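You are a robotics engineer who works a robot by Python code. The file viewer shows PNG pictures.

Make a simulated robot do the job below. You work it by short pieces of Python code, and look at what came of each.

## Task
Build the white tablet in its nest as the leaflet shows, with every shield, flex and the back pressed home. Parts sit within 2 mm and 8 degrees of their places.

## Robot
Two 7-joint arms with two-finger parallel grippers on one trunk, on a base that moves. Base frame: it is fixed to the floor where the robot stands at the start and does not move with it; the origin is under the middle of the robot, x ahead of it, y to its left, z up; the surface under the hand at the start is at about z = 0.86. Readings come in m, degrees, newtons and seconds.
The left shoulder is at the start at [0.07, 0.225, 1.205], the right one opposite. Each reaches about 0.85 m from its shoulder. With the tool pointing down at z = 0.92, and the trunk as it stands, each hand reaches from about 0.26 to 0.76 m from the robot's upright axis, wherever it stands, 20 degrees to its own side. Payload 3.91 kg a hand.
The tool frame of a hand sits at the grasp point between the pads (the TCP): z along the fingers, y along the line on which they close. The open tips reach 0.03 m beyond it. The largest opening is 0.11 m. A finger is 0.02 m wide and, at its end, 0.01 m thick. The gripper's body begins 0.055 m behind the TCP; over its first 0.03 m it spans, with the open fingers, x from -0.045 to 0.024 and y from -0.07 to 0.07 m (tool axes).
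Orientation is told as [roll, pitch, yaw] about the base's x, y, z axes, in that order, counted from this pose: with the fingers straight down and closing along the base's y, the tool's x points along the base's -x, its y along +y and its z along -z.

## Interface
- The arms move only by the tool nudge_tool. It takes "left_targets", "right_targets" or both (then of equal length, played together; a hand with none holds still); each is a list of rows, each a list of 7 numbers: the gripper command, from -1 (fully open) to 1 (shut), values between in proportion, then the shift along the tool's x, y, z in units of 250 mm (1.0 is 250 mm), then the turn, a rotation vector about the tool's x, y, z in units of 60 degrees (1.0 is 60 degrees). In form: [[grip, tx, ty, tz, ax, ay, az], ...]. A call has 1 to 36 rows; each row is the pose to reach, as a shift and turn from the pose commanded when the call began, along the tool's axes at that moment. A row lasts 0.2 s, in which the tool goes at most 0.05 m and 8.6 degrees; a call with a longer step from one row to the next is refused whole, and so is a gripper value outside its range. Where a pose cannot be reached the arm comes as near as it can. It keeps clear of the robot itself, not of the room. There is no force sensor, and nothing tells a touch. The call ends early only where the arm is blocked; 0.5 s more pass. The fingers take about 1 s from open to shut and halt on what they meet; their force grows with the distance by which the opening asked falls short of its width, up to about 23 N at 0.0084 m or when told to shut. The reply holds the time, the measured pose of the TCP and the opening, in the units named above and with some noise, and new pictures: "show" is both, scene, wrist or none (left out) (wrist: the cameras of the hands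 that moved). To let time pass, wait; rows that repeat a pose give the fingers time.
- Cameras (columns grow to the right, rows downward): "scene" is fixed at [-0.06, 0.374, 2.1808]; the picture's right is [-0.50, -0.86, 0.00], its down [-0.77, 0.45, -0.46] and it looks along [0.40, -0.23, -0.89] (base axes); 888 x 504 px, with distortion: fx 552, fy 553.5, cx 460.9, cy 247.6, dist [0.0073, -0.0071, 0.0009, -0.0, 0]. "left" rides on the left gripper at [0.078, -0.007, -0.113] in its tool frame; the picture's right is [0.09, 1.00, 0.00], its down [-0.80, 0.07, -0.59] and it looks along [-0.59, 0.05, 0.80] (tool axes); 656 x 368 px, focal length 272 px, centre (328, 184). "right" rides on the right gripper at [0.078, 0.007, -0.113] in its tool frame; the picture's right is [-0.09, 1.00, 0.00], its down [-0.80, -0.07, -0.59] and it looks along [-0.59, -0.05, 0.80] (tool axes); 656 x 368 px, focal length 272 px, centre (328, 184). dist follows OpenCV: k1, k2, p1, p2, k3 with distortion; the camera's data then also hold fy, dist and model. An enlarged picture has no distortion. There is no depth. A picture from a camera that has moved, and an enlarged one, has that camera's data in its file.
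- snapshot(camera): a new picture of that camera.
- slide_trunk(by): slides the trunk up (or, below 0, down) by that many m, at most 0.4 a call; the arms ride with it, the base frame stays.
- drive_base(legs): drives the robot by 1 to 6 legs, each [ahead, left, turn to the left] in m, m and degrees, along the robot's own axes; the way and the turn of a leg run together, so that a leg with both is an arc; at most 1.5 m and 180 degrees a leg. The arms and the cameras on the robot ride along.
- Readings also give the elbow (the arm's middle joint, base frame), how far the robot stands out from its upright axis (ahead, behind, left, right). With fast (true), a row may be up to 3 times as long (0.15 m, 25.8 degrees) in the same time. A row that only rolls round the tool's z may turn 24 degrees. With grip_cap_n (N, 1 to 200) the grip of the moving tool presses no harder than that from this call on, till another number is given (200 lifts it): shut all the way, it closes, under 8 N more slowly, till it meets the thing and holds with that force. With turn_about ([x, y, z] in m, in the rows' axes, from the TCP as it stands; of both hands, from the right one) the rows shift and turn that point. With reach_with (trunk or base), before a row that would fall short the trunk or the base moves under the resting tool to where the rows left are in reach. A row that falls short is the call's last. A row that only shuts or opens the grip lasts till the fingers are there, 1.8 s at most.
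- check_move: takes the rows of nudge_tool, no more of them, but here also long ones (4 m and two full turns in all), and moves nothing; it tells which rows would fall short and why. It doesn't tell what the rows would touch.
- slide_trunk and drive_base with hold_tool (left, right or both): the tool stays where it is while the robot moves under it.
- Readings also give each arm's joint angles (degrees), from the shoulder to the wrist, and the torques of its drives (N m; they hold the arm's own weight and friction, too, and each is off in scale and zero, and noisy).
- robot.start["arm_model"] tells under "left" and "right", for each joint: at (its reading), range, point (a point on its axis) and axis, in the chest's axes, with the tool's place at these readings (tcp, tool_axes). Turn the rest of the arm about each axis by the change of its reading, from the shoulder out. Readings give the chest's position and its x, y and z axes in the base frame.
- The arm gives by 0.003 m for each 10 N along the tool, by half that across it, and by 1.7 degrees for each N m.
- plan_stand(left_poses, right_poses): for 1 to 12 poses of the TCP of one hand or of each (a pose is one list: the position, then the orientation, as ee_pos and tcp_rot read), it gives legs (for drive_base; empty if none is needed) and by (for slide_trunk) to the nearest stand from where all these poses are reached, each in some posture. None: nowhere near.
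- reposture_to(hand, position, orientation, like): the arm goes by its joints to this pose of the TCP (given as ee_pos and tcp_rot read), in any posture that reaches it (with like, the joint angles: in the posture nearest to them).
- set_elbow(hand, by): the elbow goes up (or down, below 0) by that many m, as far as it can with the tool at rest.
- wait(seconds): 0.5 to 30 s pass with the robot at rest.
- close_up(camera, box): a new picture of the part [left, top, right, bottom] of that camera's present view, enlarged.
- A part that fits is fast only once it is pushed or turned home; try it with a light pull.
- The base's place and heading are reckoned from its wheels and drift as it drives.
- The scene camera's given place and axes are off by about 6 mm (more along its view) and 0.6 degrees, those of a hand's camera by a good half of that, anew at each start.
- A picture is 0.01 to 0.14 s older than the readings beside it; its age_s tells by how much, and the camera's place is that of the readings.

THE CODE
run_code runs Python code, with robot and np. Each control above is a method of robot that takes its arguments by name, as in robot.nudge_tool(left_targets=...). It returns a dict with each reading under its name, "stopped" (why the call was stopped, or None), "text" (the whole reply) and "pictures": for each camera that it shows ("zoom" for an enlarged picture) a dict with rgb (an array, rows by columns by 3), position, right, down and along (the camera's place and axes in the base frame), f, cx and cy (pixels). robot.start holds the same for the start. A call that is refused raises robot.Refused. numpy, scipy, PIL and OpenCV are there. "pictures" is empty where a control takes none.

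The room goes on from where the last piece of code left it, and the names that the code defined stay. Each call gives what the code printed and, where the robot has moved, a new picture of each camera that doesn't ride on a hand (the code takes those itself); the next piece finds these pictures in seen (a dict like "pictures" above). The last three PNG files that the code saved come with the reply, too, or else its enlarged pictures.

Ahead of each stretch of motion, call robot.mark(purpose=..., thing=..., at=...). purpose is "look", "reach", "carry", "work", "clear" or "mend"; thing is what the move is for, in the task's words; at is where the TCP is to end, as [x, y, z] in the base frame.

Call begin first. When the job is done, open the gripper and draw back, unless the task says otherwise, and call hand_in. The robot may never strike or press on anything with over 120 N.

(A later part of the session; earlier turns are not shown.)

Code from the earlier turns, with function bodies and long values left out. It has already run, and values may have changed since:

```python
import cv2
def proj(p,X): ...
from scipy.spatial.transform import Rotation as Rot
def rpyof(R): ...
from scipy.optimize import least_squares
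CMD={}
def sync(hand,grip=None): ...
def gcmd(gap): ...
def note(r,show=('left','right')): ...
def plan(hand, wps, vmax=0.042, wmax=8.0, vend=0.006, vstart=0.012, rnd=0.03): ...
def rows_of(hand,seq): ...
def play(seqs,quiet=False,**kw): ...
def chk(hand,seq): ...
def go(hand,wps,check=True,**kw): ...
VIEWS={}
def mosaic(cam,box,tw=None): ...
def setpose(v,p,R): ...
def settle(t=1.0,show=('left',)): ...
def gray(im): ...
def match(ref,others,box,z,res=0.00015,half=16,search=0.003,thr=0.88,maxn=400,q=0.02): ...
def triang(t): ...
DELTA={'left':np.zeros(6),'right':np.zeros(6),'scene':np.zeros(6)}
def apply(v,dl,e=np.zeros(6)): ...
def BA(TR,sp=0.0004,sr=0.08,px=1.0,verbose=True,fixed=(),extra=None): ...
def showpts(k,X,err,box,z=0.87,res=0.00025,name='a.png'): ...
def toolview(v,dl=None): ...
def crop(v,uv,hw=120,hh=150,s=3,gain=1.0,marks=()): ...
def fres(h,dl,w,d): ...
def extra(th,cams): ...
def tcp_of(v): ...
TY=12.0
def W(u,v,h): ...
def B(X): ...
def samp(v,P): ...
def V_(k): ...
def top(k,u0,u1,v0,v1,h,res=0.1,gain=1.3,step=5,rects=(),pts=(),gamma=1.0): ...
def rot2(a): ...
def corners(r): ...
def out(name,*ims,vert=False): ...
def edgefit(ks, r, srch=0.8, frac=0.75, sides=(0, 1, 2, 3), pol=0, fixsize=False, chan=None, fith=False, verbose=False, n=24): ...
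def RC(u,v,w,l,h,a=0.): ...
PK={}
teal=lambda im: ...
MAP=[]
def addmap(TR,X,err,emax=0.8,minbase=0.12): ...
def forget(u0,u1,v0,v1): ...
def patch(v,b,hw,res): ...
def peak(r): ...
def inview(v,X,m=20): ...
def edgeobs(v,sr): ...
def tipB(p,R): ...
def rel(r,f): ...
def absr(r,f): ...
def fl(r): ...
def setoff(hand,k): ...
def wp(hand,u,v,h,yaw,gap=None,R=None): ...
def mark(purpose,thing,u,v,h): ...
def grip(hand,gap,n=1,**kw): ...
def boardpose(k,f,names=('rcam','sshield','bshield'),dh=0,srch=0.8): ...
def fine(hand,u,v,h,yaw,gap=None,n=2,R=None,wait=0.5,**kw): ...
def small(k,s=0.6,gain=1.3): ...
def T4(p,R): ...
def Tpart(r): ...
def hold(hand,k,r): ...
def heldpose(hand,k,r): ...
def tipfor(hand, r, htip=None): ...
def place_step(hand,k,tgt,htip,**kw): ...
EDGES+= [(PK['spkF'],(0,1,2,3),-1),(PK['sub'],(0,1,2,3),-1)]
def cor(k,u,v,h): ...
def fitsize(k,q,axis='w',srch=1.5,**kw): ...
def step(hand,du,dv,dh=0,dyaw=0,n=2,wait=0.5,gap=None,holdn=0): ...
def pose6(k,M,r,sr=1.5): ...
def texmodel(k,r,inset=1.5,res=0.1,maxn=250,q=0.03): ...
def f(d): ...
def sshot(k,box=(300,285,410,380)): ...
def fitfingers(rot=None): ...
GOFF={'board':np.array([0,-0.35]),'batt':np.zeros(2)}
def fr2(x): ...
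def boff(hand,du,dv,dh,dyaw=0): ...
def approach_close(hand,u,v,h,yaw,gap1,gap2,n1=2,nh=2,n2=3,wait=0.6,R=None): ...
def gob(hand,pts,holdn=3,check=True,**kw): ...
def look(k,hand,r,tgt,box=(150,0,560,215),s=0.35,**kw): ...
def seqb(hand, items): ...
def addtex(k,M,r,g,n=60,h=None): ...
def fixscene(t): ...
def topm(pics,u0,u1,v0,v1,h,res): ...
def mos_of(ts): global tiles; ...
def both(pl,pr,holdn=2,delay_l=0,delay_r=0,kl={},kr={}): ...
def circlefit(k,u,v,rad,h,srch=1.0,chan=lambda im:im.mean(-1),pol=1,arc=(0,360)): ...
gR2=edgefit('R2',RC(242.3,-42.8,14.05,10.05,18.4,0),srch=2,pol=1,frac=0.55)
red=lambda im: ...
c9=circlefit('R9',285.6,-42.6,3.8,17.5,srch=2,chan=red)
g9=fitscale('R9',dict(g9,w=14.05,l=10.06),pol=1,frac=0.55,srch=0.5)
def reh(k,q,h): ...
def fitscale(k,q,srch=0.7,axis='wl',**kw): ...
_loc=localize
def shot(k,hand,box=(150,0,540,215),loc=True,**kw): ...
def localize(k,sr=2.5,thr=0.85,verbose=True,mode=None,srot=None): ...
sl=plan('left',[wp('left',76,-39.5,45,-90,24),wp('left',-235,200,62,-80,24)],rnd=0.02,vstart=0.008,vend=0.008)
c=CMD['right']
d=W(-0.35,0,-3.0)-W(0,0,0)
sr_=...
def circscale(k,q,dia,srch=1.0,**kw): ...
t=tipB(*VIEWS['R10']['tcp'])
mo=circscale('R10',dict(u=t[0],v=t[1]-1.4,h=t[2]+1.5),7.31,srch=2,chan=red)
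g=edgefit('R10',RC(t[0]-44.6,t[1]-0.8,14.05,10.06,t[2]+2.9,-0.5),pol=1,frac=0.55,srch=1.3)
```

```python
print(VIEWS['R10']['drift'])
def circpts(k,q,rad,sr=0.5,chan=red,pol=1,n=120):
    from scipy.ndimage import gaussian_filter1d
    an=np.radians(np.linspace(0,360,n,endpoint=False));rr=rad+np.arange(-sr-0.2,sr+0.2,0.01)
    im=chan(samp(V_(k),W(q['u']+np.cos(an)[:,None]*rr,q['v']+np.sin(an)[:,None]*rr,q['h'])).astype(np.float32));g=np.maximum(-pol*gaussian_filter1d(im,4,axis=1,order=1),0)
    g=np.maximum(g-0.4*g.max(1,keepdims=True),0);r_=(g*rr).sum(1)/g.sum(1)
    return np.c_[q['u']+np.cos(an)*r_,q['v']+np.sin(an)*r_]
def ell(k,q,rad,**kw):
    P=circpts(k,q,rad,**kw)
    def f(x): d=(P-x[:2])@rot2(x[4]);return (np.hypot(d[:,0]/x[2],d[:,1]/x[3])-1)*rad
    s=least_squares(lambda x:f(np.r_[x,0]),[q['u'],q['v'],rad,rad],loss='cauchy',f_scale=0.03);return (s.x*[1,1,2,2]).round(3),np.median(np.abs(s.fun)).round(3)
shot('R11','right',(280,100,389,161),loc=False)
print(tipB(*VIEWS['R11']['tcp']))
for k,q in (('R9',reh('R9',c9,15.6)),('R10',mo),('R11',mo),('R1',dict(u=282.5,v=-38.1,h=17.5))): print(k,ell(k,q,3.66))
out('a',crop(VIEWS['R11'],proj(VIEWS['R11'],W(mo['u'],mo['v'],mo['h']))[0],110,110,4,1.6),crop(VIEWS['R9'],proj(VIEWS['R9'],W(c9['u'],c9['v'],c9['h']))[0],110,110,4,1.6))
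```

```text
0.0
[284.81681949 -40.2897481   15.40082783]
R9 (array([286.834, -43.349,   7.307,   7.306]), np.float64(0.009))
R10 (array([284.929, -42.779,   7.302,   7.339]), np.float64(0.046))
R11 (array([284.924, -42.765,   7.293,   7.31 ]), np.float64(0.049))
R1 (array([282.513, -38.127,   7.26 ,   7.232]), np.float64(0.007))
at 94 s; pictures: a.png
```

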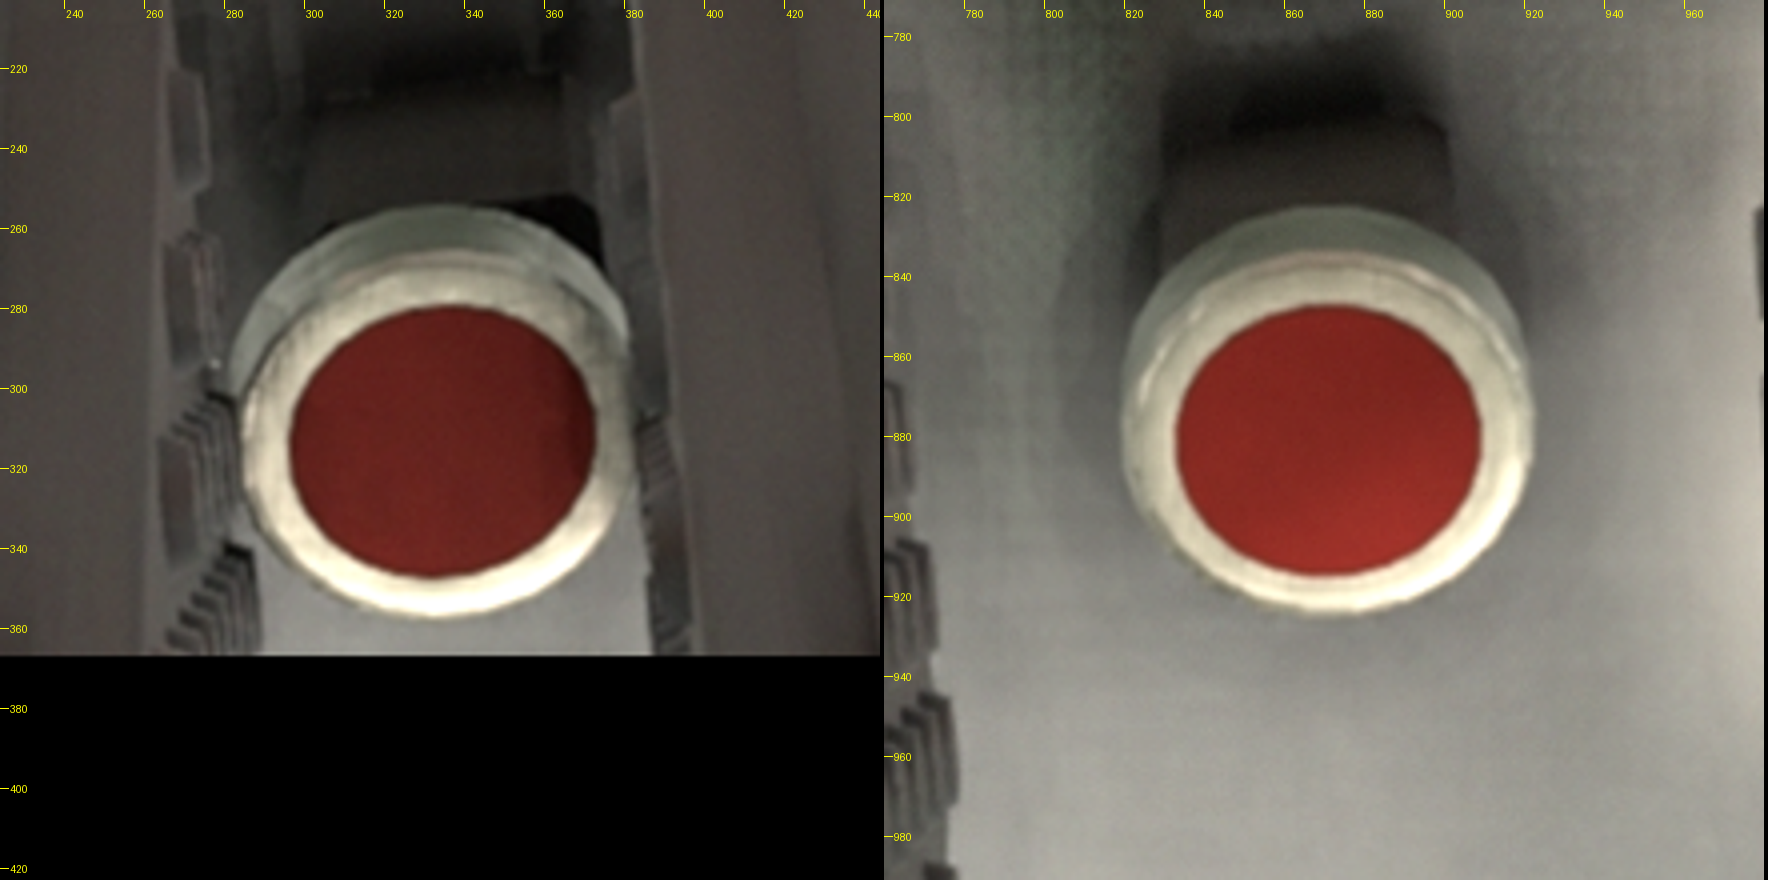

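```python
mo=dict(mo,u=284.82,v=-42.77,h=18.3,w=10,l=10,a=0);hold('right','R10',mo)
PK['motor']=RC(49.28,-42.66,10.6,10.6,12.15,0)
boff('right',-0.5,-0.8,-0.3)
tgt=dict(PK['motor'],h=13.3);u,v_,h,R=tipfor('right',tgt,15)
mark('carry','motor',u,v_,14.4)
gob('right',[(284,-40,33,180),(u+3,v_,33,180),(u,v_,15.2,180)],rnd=0.012,vend=0.003,vstart=0.005,vmax=0.035,holdn=3)
settle(0.6,())
hp=look('R12','right',mo,tgt,s=0.5)
print(ell('R12',dict(hp,u=hp['u']+0.1),3.66))
```

```text
in tool [-2.48e+00 -1.00e-02  2.71e+01]
t=97.6 right p=[0.4276, 0.3044, 0.9057] rot=[0.2, -0.1, -167.6] gap=0.0092 q=[89, 14, -112, 102, -68, -6, -2] err(mm)=[-0.2, 0.3, 0.2] (deg)=[-0.22, 0.06, 0.4]
R12 frame pts 64/72 edges 19/25 med 0.35 e [ 0.82 -0.95  0.47  0.05  0.06  0.22] sd [0.11 0.06 0.11] {'board': [-0.04, -0.45], 'batt': [-0.37, 0.04]}
   tip [ 49.51 -39.01  15.61] yaw -179.62 tilt [ 0.02 -0.08] | vis-cmd [-0.28  0.41  0.11] read-cmd [-0.37  0.05  0.5 ] gap 9.2
   part (49.52, -41.49) h 18.52  ERR du 0.24 dv 1.17 da 0.14 tilt [0.01, 0.08]
(array([ 49.64 , -41.507,   7.319,   7.371]), np.float64(0.052))
at 98 s; pictures: scene, a.png
```

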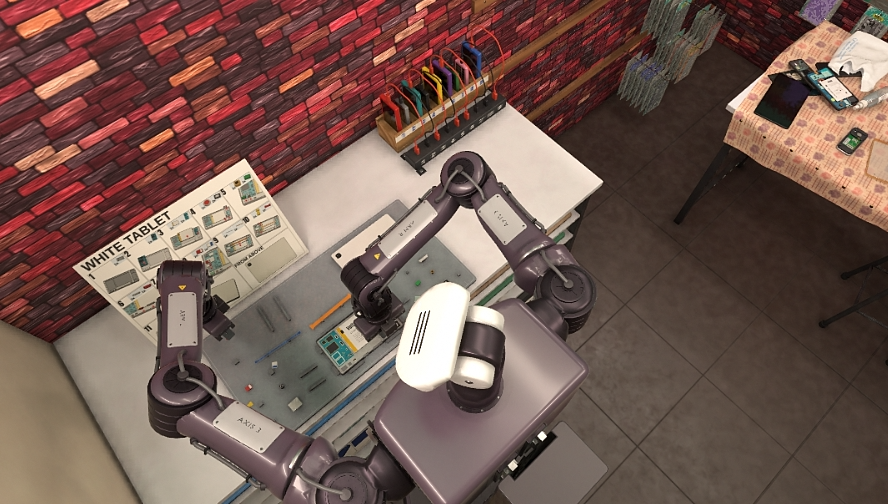

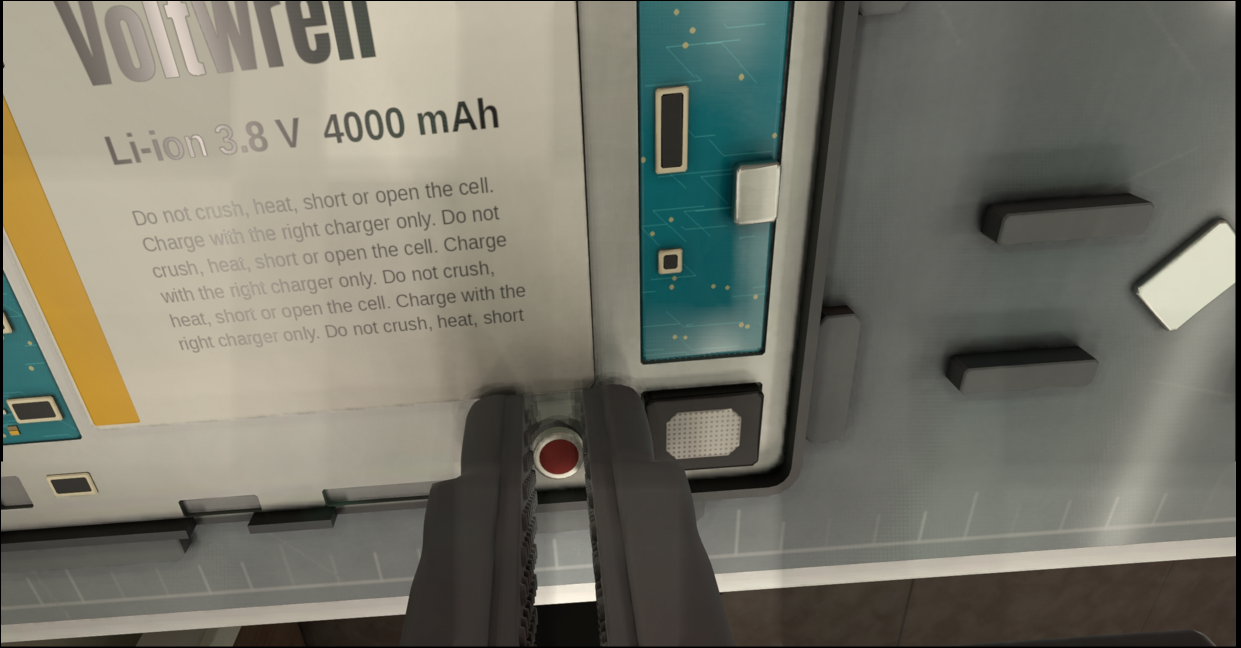

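```python
for nm,r in (('keyP',RC(-20.7,-50.1,16.6,4.2,12.15,-0.14)),('keyV',RC(15.2,-50.2,28.6,4.2,12.15,-0.14))):
    for k in ('L3','L2','L4','L12','R12'):
        try: print(nm,k,edgefit(k,r,pol=-1,srch=0.7,frac=0.7))
        except Exception as e_: pass
for nm in ('sub','fcam','green','sock','board'):
    try: print(nm,edgefit('R12',PK[nm],pol=-1 if nm!='sock' else 0),PK[nm])
    except Exception: pass
out('a',top('R12',-60,100,-60,35,12.15,0.1,rects=[PK['sub'],PK['batt'],PK['sock'],PK['motor'],PK['spkN']],gain=1.2,step=10))
```

```text
keyP L3 {'u': -20.62, 'v': -50.3, 'w': 16.59, 'l': 4.11, 'a': -0.16, 'h': 12.15, 'q': '0.00/[24, 24, 24, 24]'}
keyP L2 {'u': -20.65, 'v': -50.22, 'w': 16.54, 'l': 4.05, 'a': -0.17, 'h': 12.15, 'q': '0.02/[24, 24, 24, 24]'}
keyP L4 {'u': -20.6, 'v': -50.29, 'w': 16.59, 'l': 4.12, 'a': -0.29, 'h': 12.15, 'q': '0.01/[24, 24, 24, 24]'}
keyP R12 {'u': -20.65, 'v': -50.18, 'w': 16.54, 'l': 4.11, 'a': -0.12, 'h': 12.15, 'q': '0.00/[24, 24, 24, 24]'}
keyV L3 {'u': 15.35, 'v': -50.4, 'w': 28.57, 'l': 4.05, 'a': -0.15, 'h': 12.15, 'q': '0.01/[24, 24, 24, 24]'}
keyV L2 {'u': 15.31, 'v': -50.3, 'w': 28.48, 'l': 4.04, 'a': -0.23, 'h': 12.15, 'q': '0.01/[24, 24, 24, 24]'}
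keyV R12 {'u': 14.86, 'v': -50.34, 'w': 27.86, 'l': 4.11, 'a': -0.24, 'h': 12.15, 'q': '0.01/[21, 10, 23, 24]'}
sub {'u': 77.32, 'v': 1.1, 'w': 22.69, 'l': 56.63, 'a': -0.18, 'h': 12.15, 'q': '0.01/[24, 20, 0, 24]'} {'u': 77.3, 'v': 1.3, 'w': 22.6, 'l': 56.6, 'a': -0.14, 'h': 12.15}
fcam {'u': -62.41, 'v': -43.22, 'w': 7.57, 'l': 7.59, 'a': -0.14, 'h': 12.16, 'q': '0.00/[24, 24, 10, 0]'} {'u': -62.63, 'v': -43.35, 'w': 7.54, 'l': 7.6, 'a': -0.1, 'h': 12.16, 'q': '0.02/[64, 67, 72, 70]'}
sock {'u': -49.0, 'v': -41.85, 'w': 7.86, 'l': 4.51, 'a': -0.21, 'h': 12.57, 'q': '0.01/[24, 18, 24, 23]'} {'u': -49.08, 'v': -41.89, 'w': 8.51, 'l': 4.37, 'a': -0.2, 'h': 12.57, 'q': '0.03/[40, 58, 69, 64]'}
board {'u': -64.57, 'v': 9.65, 'w': 44.53, 'l': 84.63, 'a': 0.03, 'h': 12.15, 'q': '0.00/[8, 9, 0, 0]'} {'u': -64.48, 'v': 9.68, 'w': 44.54, 'l': 84.63, 'a': -0.16, 'h': 12.15, 'q': '0.03/[66, 72, 72, 72]'}
at 98 s; pictures: a.png
```

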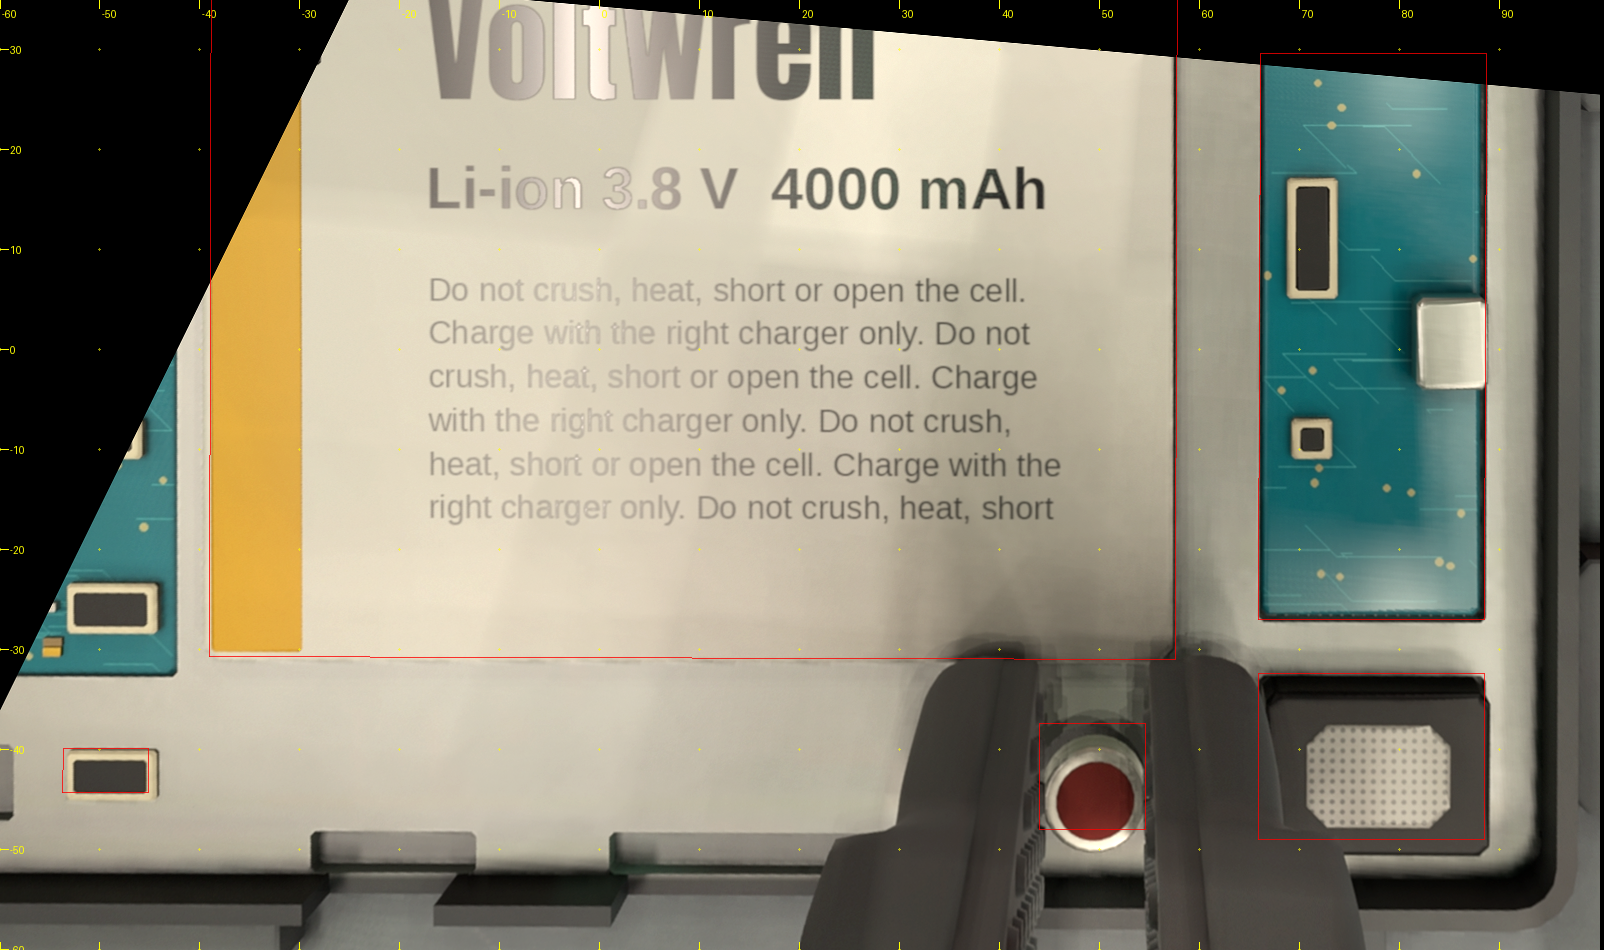

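```python
PK['keyP']=RC(-20.62,-50.27,16.6,4.1,12.15,-0.15);PK['keyV']=RC(15.35,-50.36,28.6,4.1,12.15,-0.15)
EDGES+=[(PK['keyP'],(0,1,2,3),-1),(PK['keyV'],(0,1,2,3),-1)];GOFF['batt']=np.array([-0.3,0.2])
step('right',-0.2,-1.0,-0.5,0,n=2,holdn=1)
hp=look('R13','right',mo,tgt)
```

```text
t=98.9 right p=[0.4266, 0.3032, 0.9067] rot=[0.1, 0.0, -167.8] gap=0.0092 q=[89, 14, -112, 102, -68, -6, -2] err(mm)=[-0.2, -0.9, 1.7] (deg)=[-0.1, -0.02, 0.2]
extra time 0.1
R13 frame pts 62/68 edges 35/41 med 0.44 e [-0.38 -0.03  0.89  0.05  0.06  0.21] sd [0.1  0.06 0.11] {'board': [-0.02, -0.5], 'batt': [-0.4, 0.0]}
   tip [ 50.13 -40.07  15.49] yaw -179.60 tilt [ 0.07 -0.05] | vis-cmd [0.52 0.34 0.49] read-cmd [ 0.85 -0.4   1.6 ] gap 9.2
   part (50.14, -42.54) h 18.39  ERR du 0.86 dv 0.12 da 0.16 tilt [-0.04, 0.05]
at 99 s; pictures: scene, a.png
```

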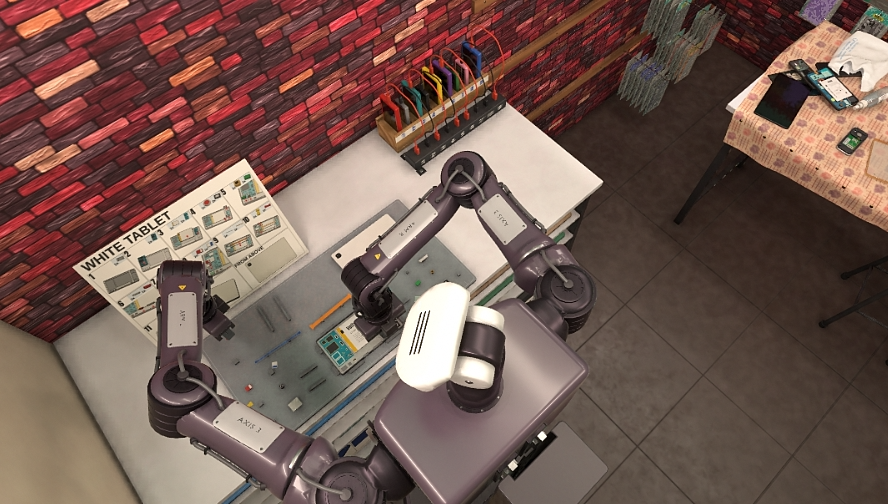

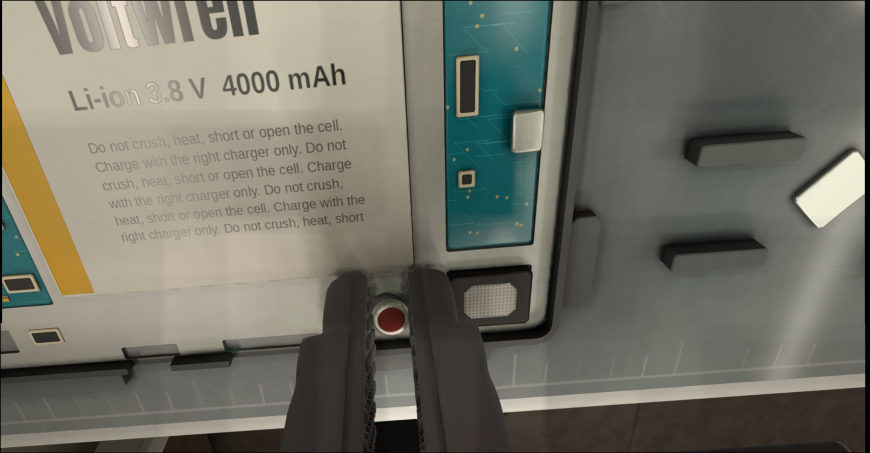

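```python
step('right',-0.7,-0.05,-0.4,0,n=1,holdn=1)
hp=look('R14','right',mo,tgt,s=0.25)
```

```text
t=99.9 right p=[0.4262, 0.3043, 0.9057] rot=[0.1, 0.0, -167.8] gap=0.0092 q=[89, 14, -112, 102, -68, -6, -2] err(mm)=[-0.4, -0.5, 1.1] (deg)=[-0.1, -0.02, 0.2]
extra time 0.1
R14 frame pts 62/67 edges 35/42 med 0.37 e [-0.56  0.61 -0.28  0.05  0.05  0.15] sd [0.1  0.06 0.11] {'board': [-0.05, -0.49], 'batt': [-0.38, 0.03]}
   tip [ 49.34 -40.39  15.87] yaw -179.58 tilt [ 0.03 -0.09] | vis-cmd [0.45 0.09 1.27] read-cmd [ 0.29 -0.49  1.2 ] gap 9.2
   part (49.35, -42.86) h 18.77  ERR du 0.07 dv -0.20 da 0.18 tilt [-0.01, 0.09]
at 100 s; pictures: scene, a.png
```

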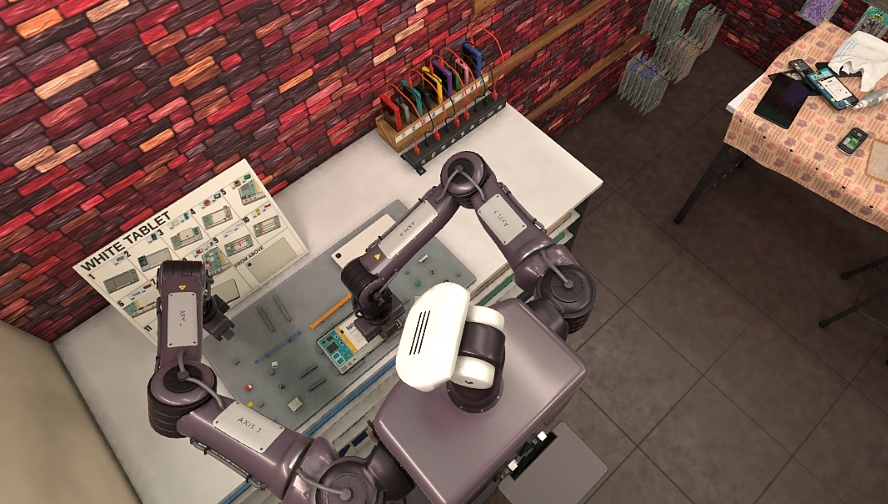

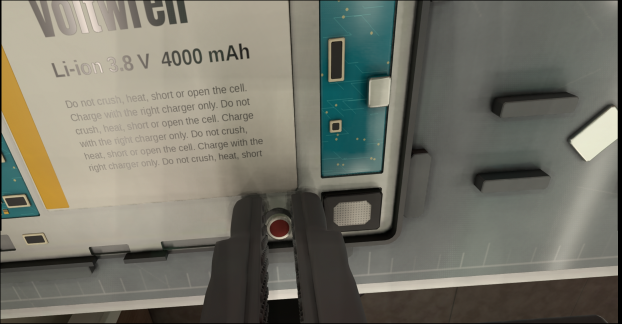

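```python
grip('right',14.5);settle(0.5,())
shot('R15','right',(150,0,560,215))
q=circscale('R15',dict(u=49.3,v=-42.7,h=13.4),7.31,srch=1.5,chan=red);print(q,ell('R15',q,3.66))
out('a',top('R15',38,61,-54,-31,12.15,0.03,rects=[PK['motor']],gain=1.6,step=2))
```

```text
t=101.3 right p=[0.427, 0.3036, 0.906] rot=[0.0, -0.1, -167.8] gap=0.0143 q=[89, 14, -112, 102, -68, -6, -2] err(mm)=[0.4, -1.2, 1.4] (deg)=[-0.02, 0.1, 0.2]
R15 frame pts 63/68 edges 32/40 med 0.37 e [ 0.27 -0.18  0.58  0.05  0.05  0.24] sd [0.1  0.06 0.11] {'board': [-0.05, -0.49], 'batt': [-0.38, -0.0]}
   tip [ 49.19 -40.04  15.19] yaw -179.58 tilt [ 0.07 -0.13] | vis-cmd [0.28 0.46 0.59] read-cmd [1.26 0.23 1.4 ] gap 14.3
{'u': 49.03, 'v': -47.08, 'w': 7.28, 'l': 7.28, 'a': 0.0, 'h': 5.71, 'q': 0.141} (array([ 49.048, -47.109,   7.8  ,   6.907]), np.float64(0.011))
at 102 s; pictures: scene, a.png
```

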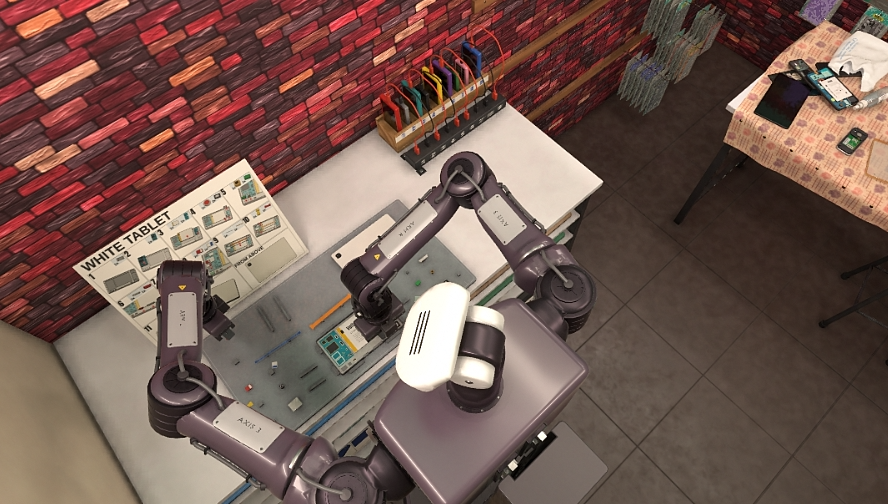

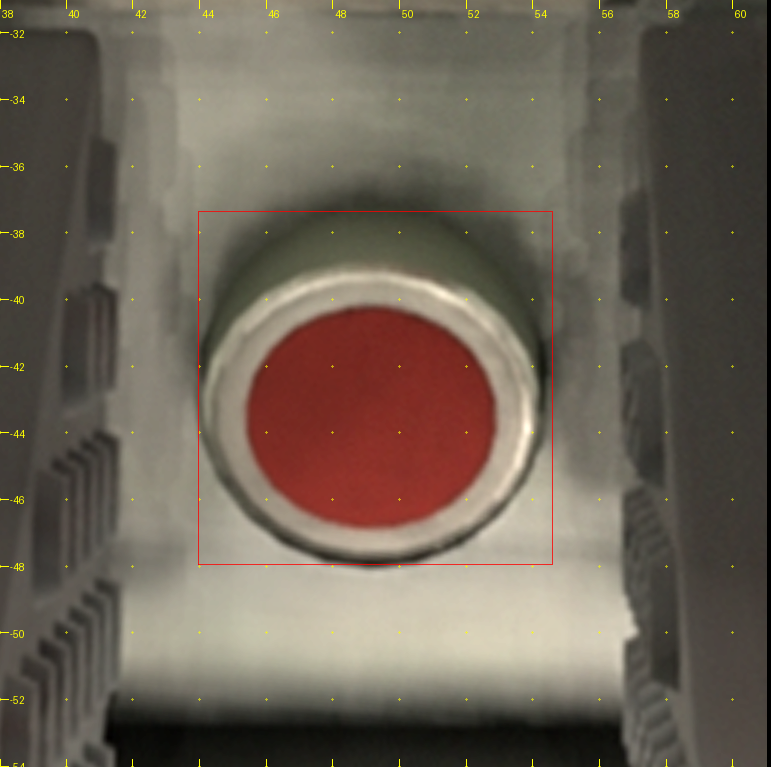

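```python
boff('right',0.3,0.3,0.6,0);Rk=CMD['right']['R']
mark('mend','motor',49.3,-41,14.5)
play({'right':seqb('right',[(49.2,-39.0,18,Rk,13,2),(49.2,-38.8,17.5,Rk,1,2),(49.2,-38.8,16,Rk,1,1),(49.2,-38.8,14.7,Rk,1,2),(49.25,-40.8,14.3,Rk,1,5),(49.25,-40.8,14.3,Rk,1,1),(49.3,-40.5,21,Rk,10,2),(49.3,-40.5,24,Rk,19,1)])})
settle(0.6,())
shot('R16','right',(150,0,560,215))
q=circscale('R16',dict(u=49.3,v=-42.7,h=13.4),7.31,srch=1.0,chan=red);print(q,ell('R16',dict(u=49.3,v=-42.7,h=13.3),3.66))
out('a',top('R16',38,61,-54,-31,12.15,0.04,rects=[PK['motor']],gain=1.6,step=2))
```

```text
t=105.9 right p=[0.4257, 0.3055, 0.9125] rot=[0.3, 0.1, -167.7] gap=0.0194 q=[89, 14, -112, 103, -69, -6, -2] err(mm)=[-0.6, 0.9, -0.9] (deg)=[-0.27, -0.16, 0.3]
R16 frame pts 69/76 edges 40/44 med 0.42 e [ 0.68 -0.34  0.09  0.01  0.05  0.33] sd [0.09 0.06 0.11] {'board': [-0.14, -0.51], 'batt': [-0.11, -0.43]}
   tip [ 48.11 -41.35  22.72] yaw -179.49 tilt [ 0.22 -0.02] | vis-cmd [-1.01 -0.55 -0.68] read-cmd [-0.87 -0.2  -0.9 ] gap 19.4
{'u': 49.1, 'v': -42.6, 'w': 7.31, 'l': 7.31, 'a': 0.0, 'h': 13.6, 'q': 0.017} (array([ 49.104, -42.757,   7.333,   7.31 ]), np.float64(0.008))
at 107 s; pictures: scene, a.png
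```

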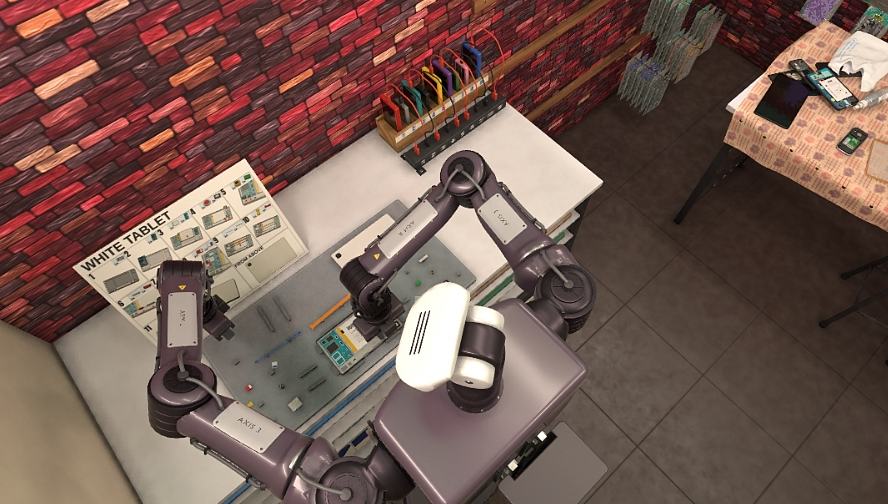

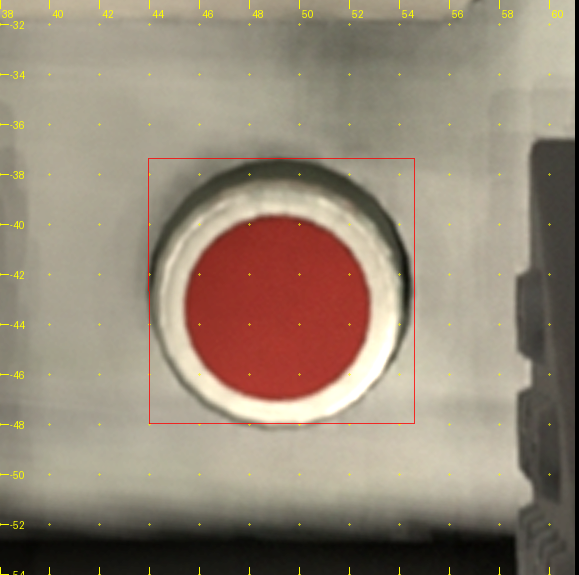

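```python
GOFF['batt']=np.array([-0.1,-0.35]);GOFF['board']=np.array([-0.08,-0.45])
boff('right',-1.0,-0.3,-0.2,0.3)
mark('reach','speaker',241.4,-42.2,16.8)
gob('right',[(52,-41,38,180,22),(238,-42,38,179.6,31),(241.4,-42.2,17.2,179.6,31)],rnd=0.012,vend=0.003,vstart=0.008,holdn=2)
settle(0.5,())
shot('R17','right',(220,20,450,200),loc=False);t=tipB(*VIEWS['R17']['tcp']);print(t)
def grille(k,u,v,h,a,srch=2.0):
    q=edgefit(k,RC(u,v,15.5,11.5,h,a),pol=1,frac=0.5,srch=srch,chan=lambda im:np.minimum(im.mean(-1),np.percentile(im.mean(-1),10)*1.9))
    q=edgefit(k,q,pol=1,frac=0.55,srch=0.4)
    return fitscale(k,dict(q,w=14.05,l=10.06),pol=1,frac=0.55,srch=0.4)
def blob(k,u,v,h,test,hw=14,res=0.08):
    g=np.arange(-hw,hw,res);U,Vv=np.meshgrid(u+g,v+g);m=test(samp(V_(k),W(U,Vv,h)).astype(np.float32)).astype(np.uint8)
    m=cv2.morphologyEx(m,cv2.MORPH_CLOSE,np.ones((7,7),np.uint8));n,lab,st,cen=cv2.connectedComponentsWithStats(m)
    i=min([i for i in range(1,n) if st[i,4]*res**2>4],key=lambda i:np.hypot(*(cen[i]-hw/res)))
    (cx,cy),(w,l),a=cv2.minAreaRect(np.c_[U[lab==i],Vv[lab==i]].astype(np.float32));return fl(RC(cx,cy,w,l,h,a))
def norm(r,a0):
    r=dict(r)
    while r['a']-a0>45: r['a']-=90;r['w'],r['l']=r['l'],r['w']
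    while r['a']-a0<-45: r['a']+=90;r['w'],r['l']=r['l'],r['w']
    return fl(r)
def grille(k,u,v,h,a):
    q=norm(blob(k,u,v,h,lambda im:im.mean(-1)>0.8*np.median(im[im.shape[0]//2-20:im.shape[0]//2+20,im.shape[1]//2-20:im.shape[1]//2+20].mean(-1)),hw=9.5),a)
    return fitscale(k,dict(q,w=14.05,l=10.06),pol=1,frac=0.55,srch=0.45)
g=grille('R17',241.5,-42.2,18.4,0);print(g)
out('a',small('R17',0.5,1.1),top('R17',225,258,-58,-26,g['h'],0.06,rects=[g]))
```

```text
t=109.8 right p=[0.4647, 0.1163, 0.9085] rot=[0.0, 0.3, -168.7] gap=0.0305 q=[95, 50, -121, 118, -64, -10, -24] err(mm)=[-0.7, 1.1, 1.1] (deg)=[0.06, -0.29, 0.0]
[241.00504711 -41.57662341  16.61773663]
{'u': 242.56, 'v': -42.04, 'w': 14.07, 'l': 10.04, 'a': -0.61, 'h': 17.37, 'q': '0.00/[24, 24, 24, 24]'}
at 110 s; pictures: scene, a.png
```

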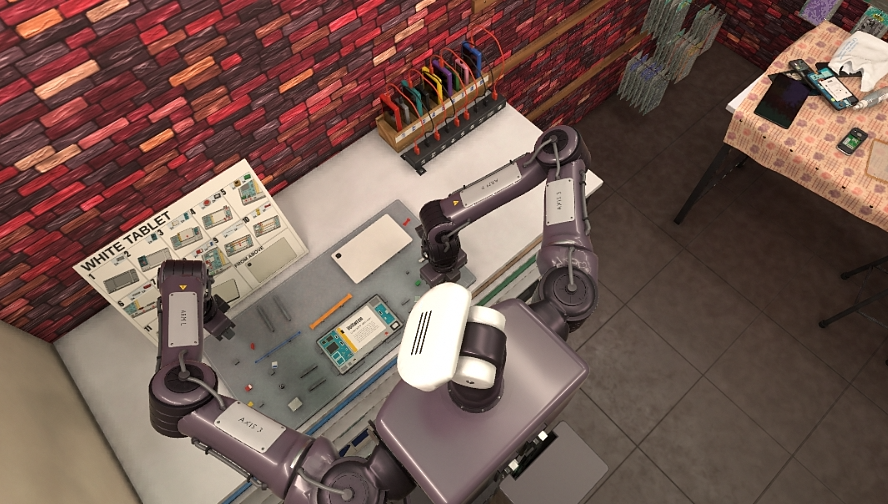

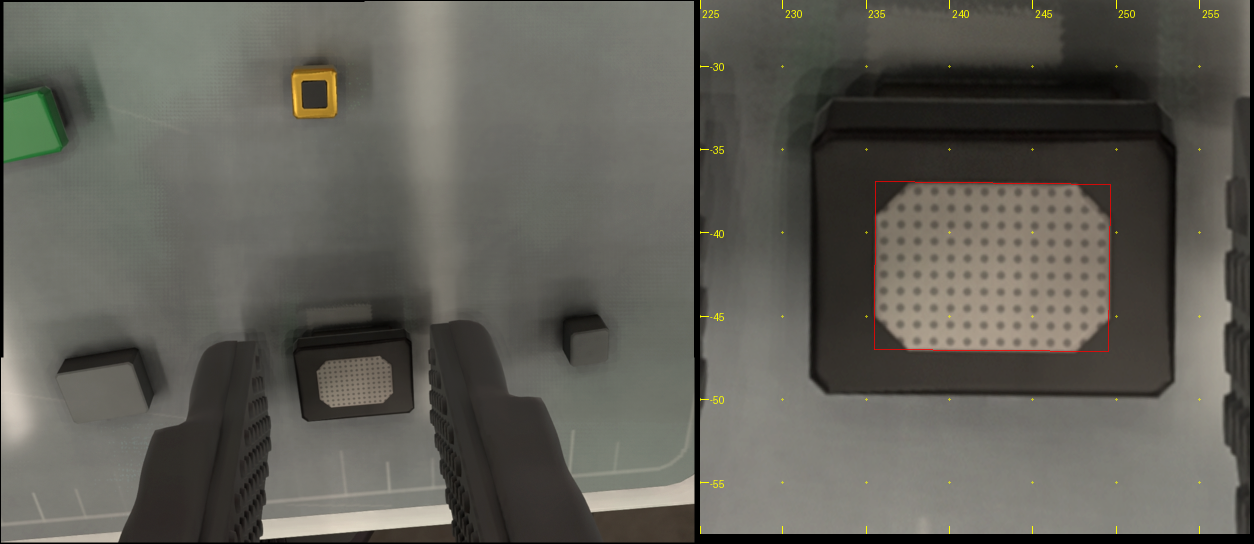

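```python
def shift_close(hand,du,dv,dh,dyaw,gap1,gap2,n1=2,nh=1,wait=0.6):
    c=CMD[hand];d=W(du,dv,dh)-W(0,0,0);g1=gcmd(gap1/1000);g2=gcmd(gap2/1000);Rz=lambda s:Rot.from_euler('z',dyaw*s,degrees=True).as_matrix()@c['R']
    seq=[(c['p']+d*s,Rz(s),c['g']+(g1-c['g'])*s) for s in np.linspace(0,1,n1+1)[1:]];seq+=[seq[-1]]*nh+[(c['p']+d,Rz(1),g2)]
    play({hand:seq},quiet=True);return settle(wait,(hand,))
shift_close('right',1.4,-0.3,-1.2,0,26,19.3)
shot('R18','right',(220,20,450,200),loc=False);t=tipB(*VIEWS['R18']['tcp']);print(t)
g=grille('R18',t[0],t[1],t[2]+2,0);print(g)
out('a',small('R18',0.5,1.1),top('R18',225,258,-58,-26,g['h'],0.06,rects=[g]))
```

```text
t=112.3 right p=[0.4642, 0.1152, 0.9061] rot=[-0.1, 0.2, -168.7] gap=0.0216 q=[95, 50, -121, 118, -64, -10, -25] err(mm)=[-1.2, 1.4, -0.1] (deg)=[0.14, -0.18, 0.0]
[242.27949926 -42.76752856  14.17388386]
{'u': 242.27, 'v': -42.95, 'w': 14.07, 'l': 10.05, 'a': -0.64, 'h': 17.62, 'q': '0.00/[24, 24, 24, 24]'}
at 112 s; pictures: scene, a.png
```

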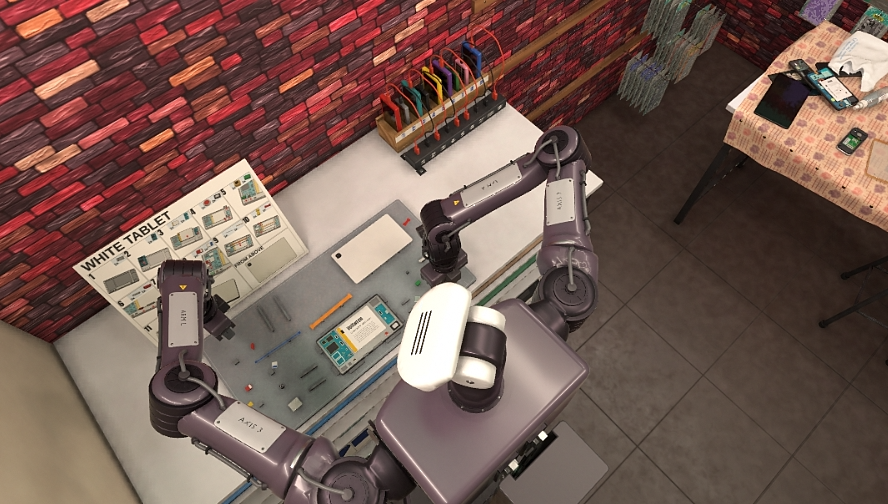

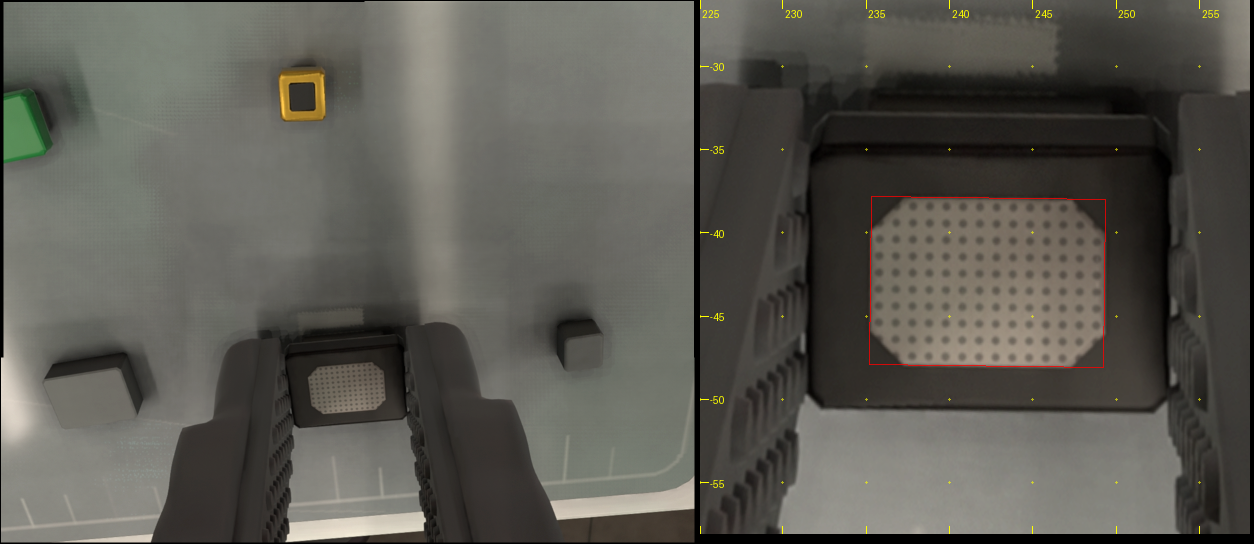

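```python
sp2=dict(g,w=22,l=16);hold('right','R18',sp2)
EDGES[:]=[e for e in EDGES if e[0] is not PK['spkF']]
boff('right',0.0,0.1,0.2,0.3)
tgt=dict(PK['spkF'],h=14.8);u,v_,h,R=tipfor('right',tgt,18.4)
mark('carry','speaker',u,v_,18)
gob('right',[(241,-42,34,179.4),(u+3,v_-2,34,180),(u,v_,18.4,179.9)],rnd=0.012,vend=0.003,vstart=0.005,vmax=0.035,holdn=3)
settle(0.6,())
hp=look('R19','right',sp2,tgt,s=0.5,box=(100,20,500,215))
print(edgefit('R19',dict(hp,w=14.05,l=10.06),pol=1,frac=0.55,srch=0.45))
```

```text
in tool [-1.700e-01 -1.000e-02  2.655e+01]
t=115.8 right p=[0.5153, 0.2935, 0.9093] rot=[0.0, 0.0, -168.1] gap=0.0216 q=[89, 16, -112, 88, -67, -1, -17] err(mm)=[0.8, -0.8, 1.1] (deg)=[0.0, 0.0, 0.3]
R19 frame pts 109/114 edges 23/24 med 0.21 e [0.92 0.63 1.16 0.05 0.08 0.22] sd [0.11 0.08 0.14] {'board': [-0.15, -0.36], 'batt': [-0.04, -0.54]}
   tip [78.35 44.1  18.99] yaw 179.99 tilt [-0.17 -0.07] | vis-cmd [1.07 0.75 0.79] read-cmd [ 2.08 -0.05  2.  ] gap 21.6
   part (78.35, 43.93) h 22.43  ERR du 0.99 dv 0.63 da 0.20 tilt [0.11, 0.24]
{'u': 78.36, 'v': 43.93, 'w': 14.08, 'l': 10.07, 'a': 0.06, 'h': 22.43, 'q': '0.00/[24, 24, 24, 24]', 'tilt': [0.11, 0.24]}
at 116 s; pictures: scene, a.png
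```

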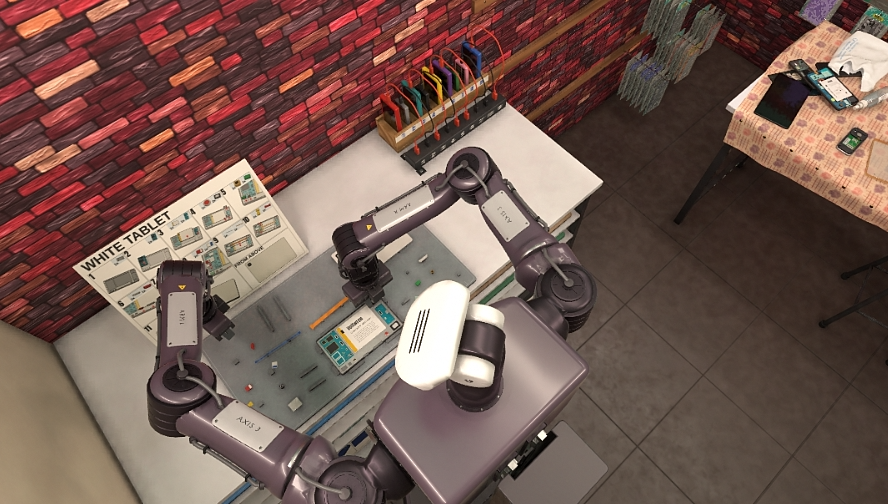

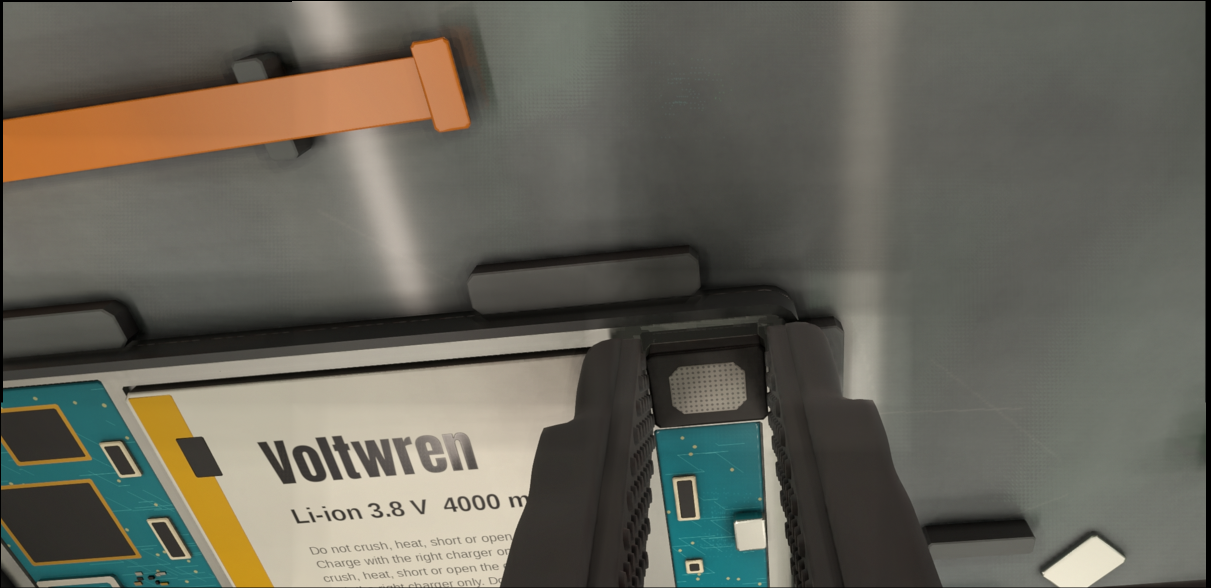

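```python
GOFF['batt']=np.array([-0.06,-0.5])
step('right',-0.85,-0.55,-0.7,-0.1,n=2,holdn=1)
hp=look('R20','right',sp2,tgt,s=0.25,box=(100,20,500,215))
```

```text
t=117.1 right p=[0.5134, 0.294, 0.9085] rot=[0.0, 0.0, -168.1] gap=0.0216 q=[89, 16, -112, 88, -67, -1, -17] err(mm)=[-0.4, -1.1, 1.0] (deg)=[0.0, 0.0, 0.4]
extra time 0.1
R20 frame pts 107/115 edges 19/24 med 0.29 e [ 0.05  0.4  -0.12  0.05  0.08  0.2 ] sd [0.16 0.09 0.15] {'board': [-0.14, -0.36], 'batt': [-0.07, -0.6]}
   tip [75.87 42.85 19.  ] yaw -179.98 tilt [-0.06 -0.01] | vis-cmd [-0.62  0.02  1.5 ] read-cmd [ 1.17 -0.56  1.  ] gap 21.6
   part (75.86, 42.68) h 22.44  ERR du -1.50 dv -0.62 da 0.22 tilt [-0.0, 0.18]
at 118 s; pictures: scene, a.png
```

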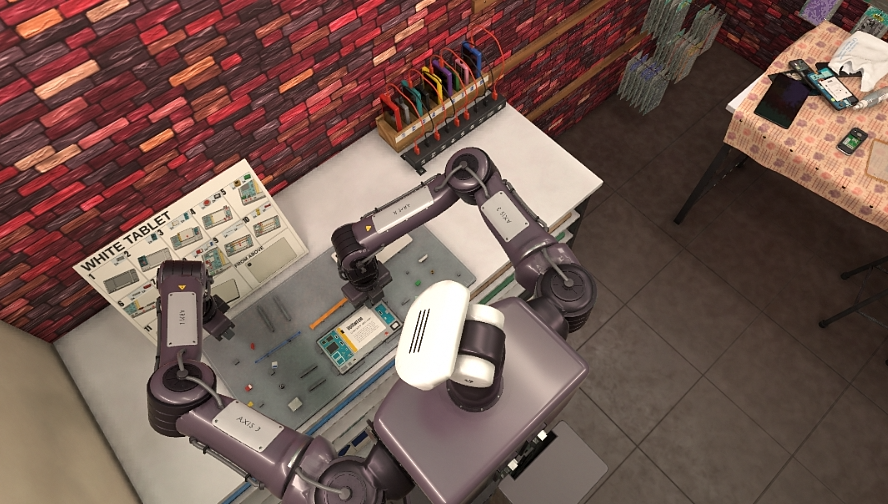

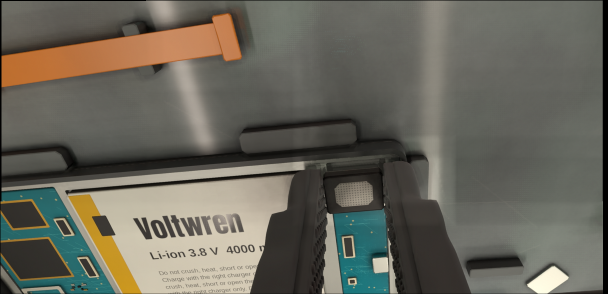

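```python
step('right',0.8,0.32,-0.7,0,n=1,holdn=0)
hp=look('R21','right',sp2,tgt,s=0.25,box=(100,20,500,215))
```

```text
t=118.2 right p=[0.5122, 0.2939, 0.9074] rot=[0.0, 0.0, -168.1] gap=0.0216 q=[89, 16, -112, 88, -67, -1, -17] err(mm)=[-2.1, -0.4, 0.6] (deg)=[0.0, 0.0, 0.4]
extra time 0.4
R21 frame pts 106/114 edges 22/25 med 0.28 e [-0.38  0.51  1.08  0.05  0.09  0.24] sd [0.12 0.09 0.15] {'board': [-0.15, -0.37], 'batt': [-0.04, -0.6]}
   tip [76.64 43.28 18.47] yaw 179.97 tilt [-0.13  0.01] | vis-cmd [-0.61  0.12  1.67] read-cmd [-0.09 -1.6   0.9 ] gap 21.6
   part (76.63, 43.10) h 21.92  ERR du -0.73 dv -0.20 da 0.18 tilt [0.07, 0.16]
at 119 s; pictures: scene, a.png
```

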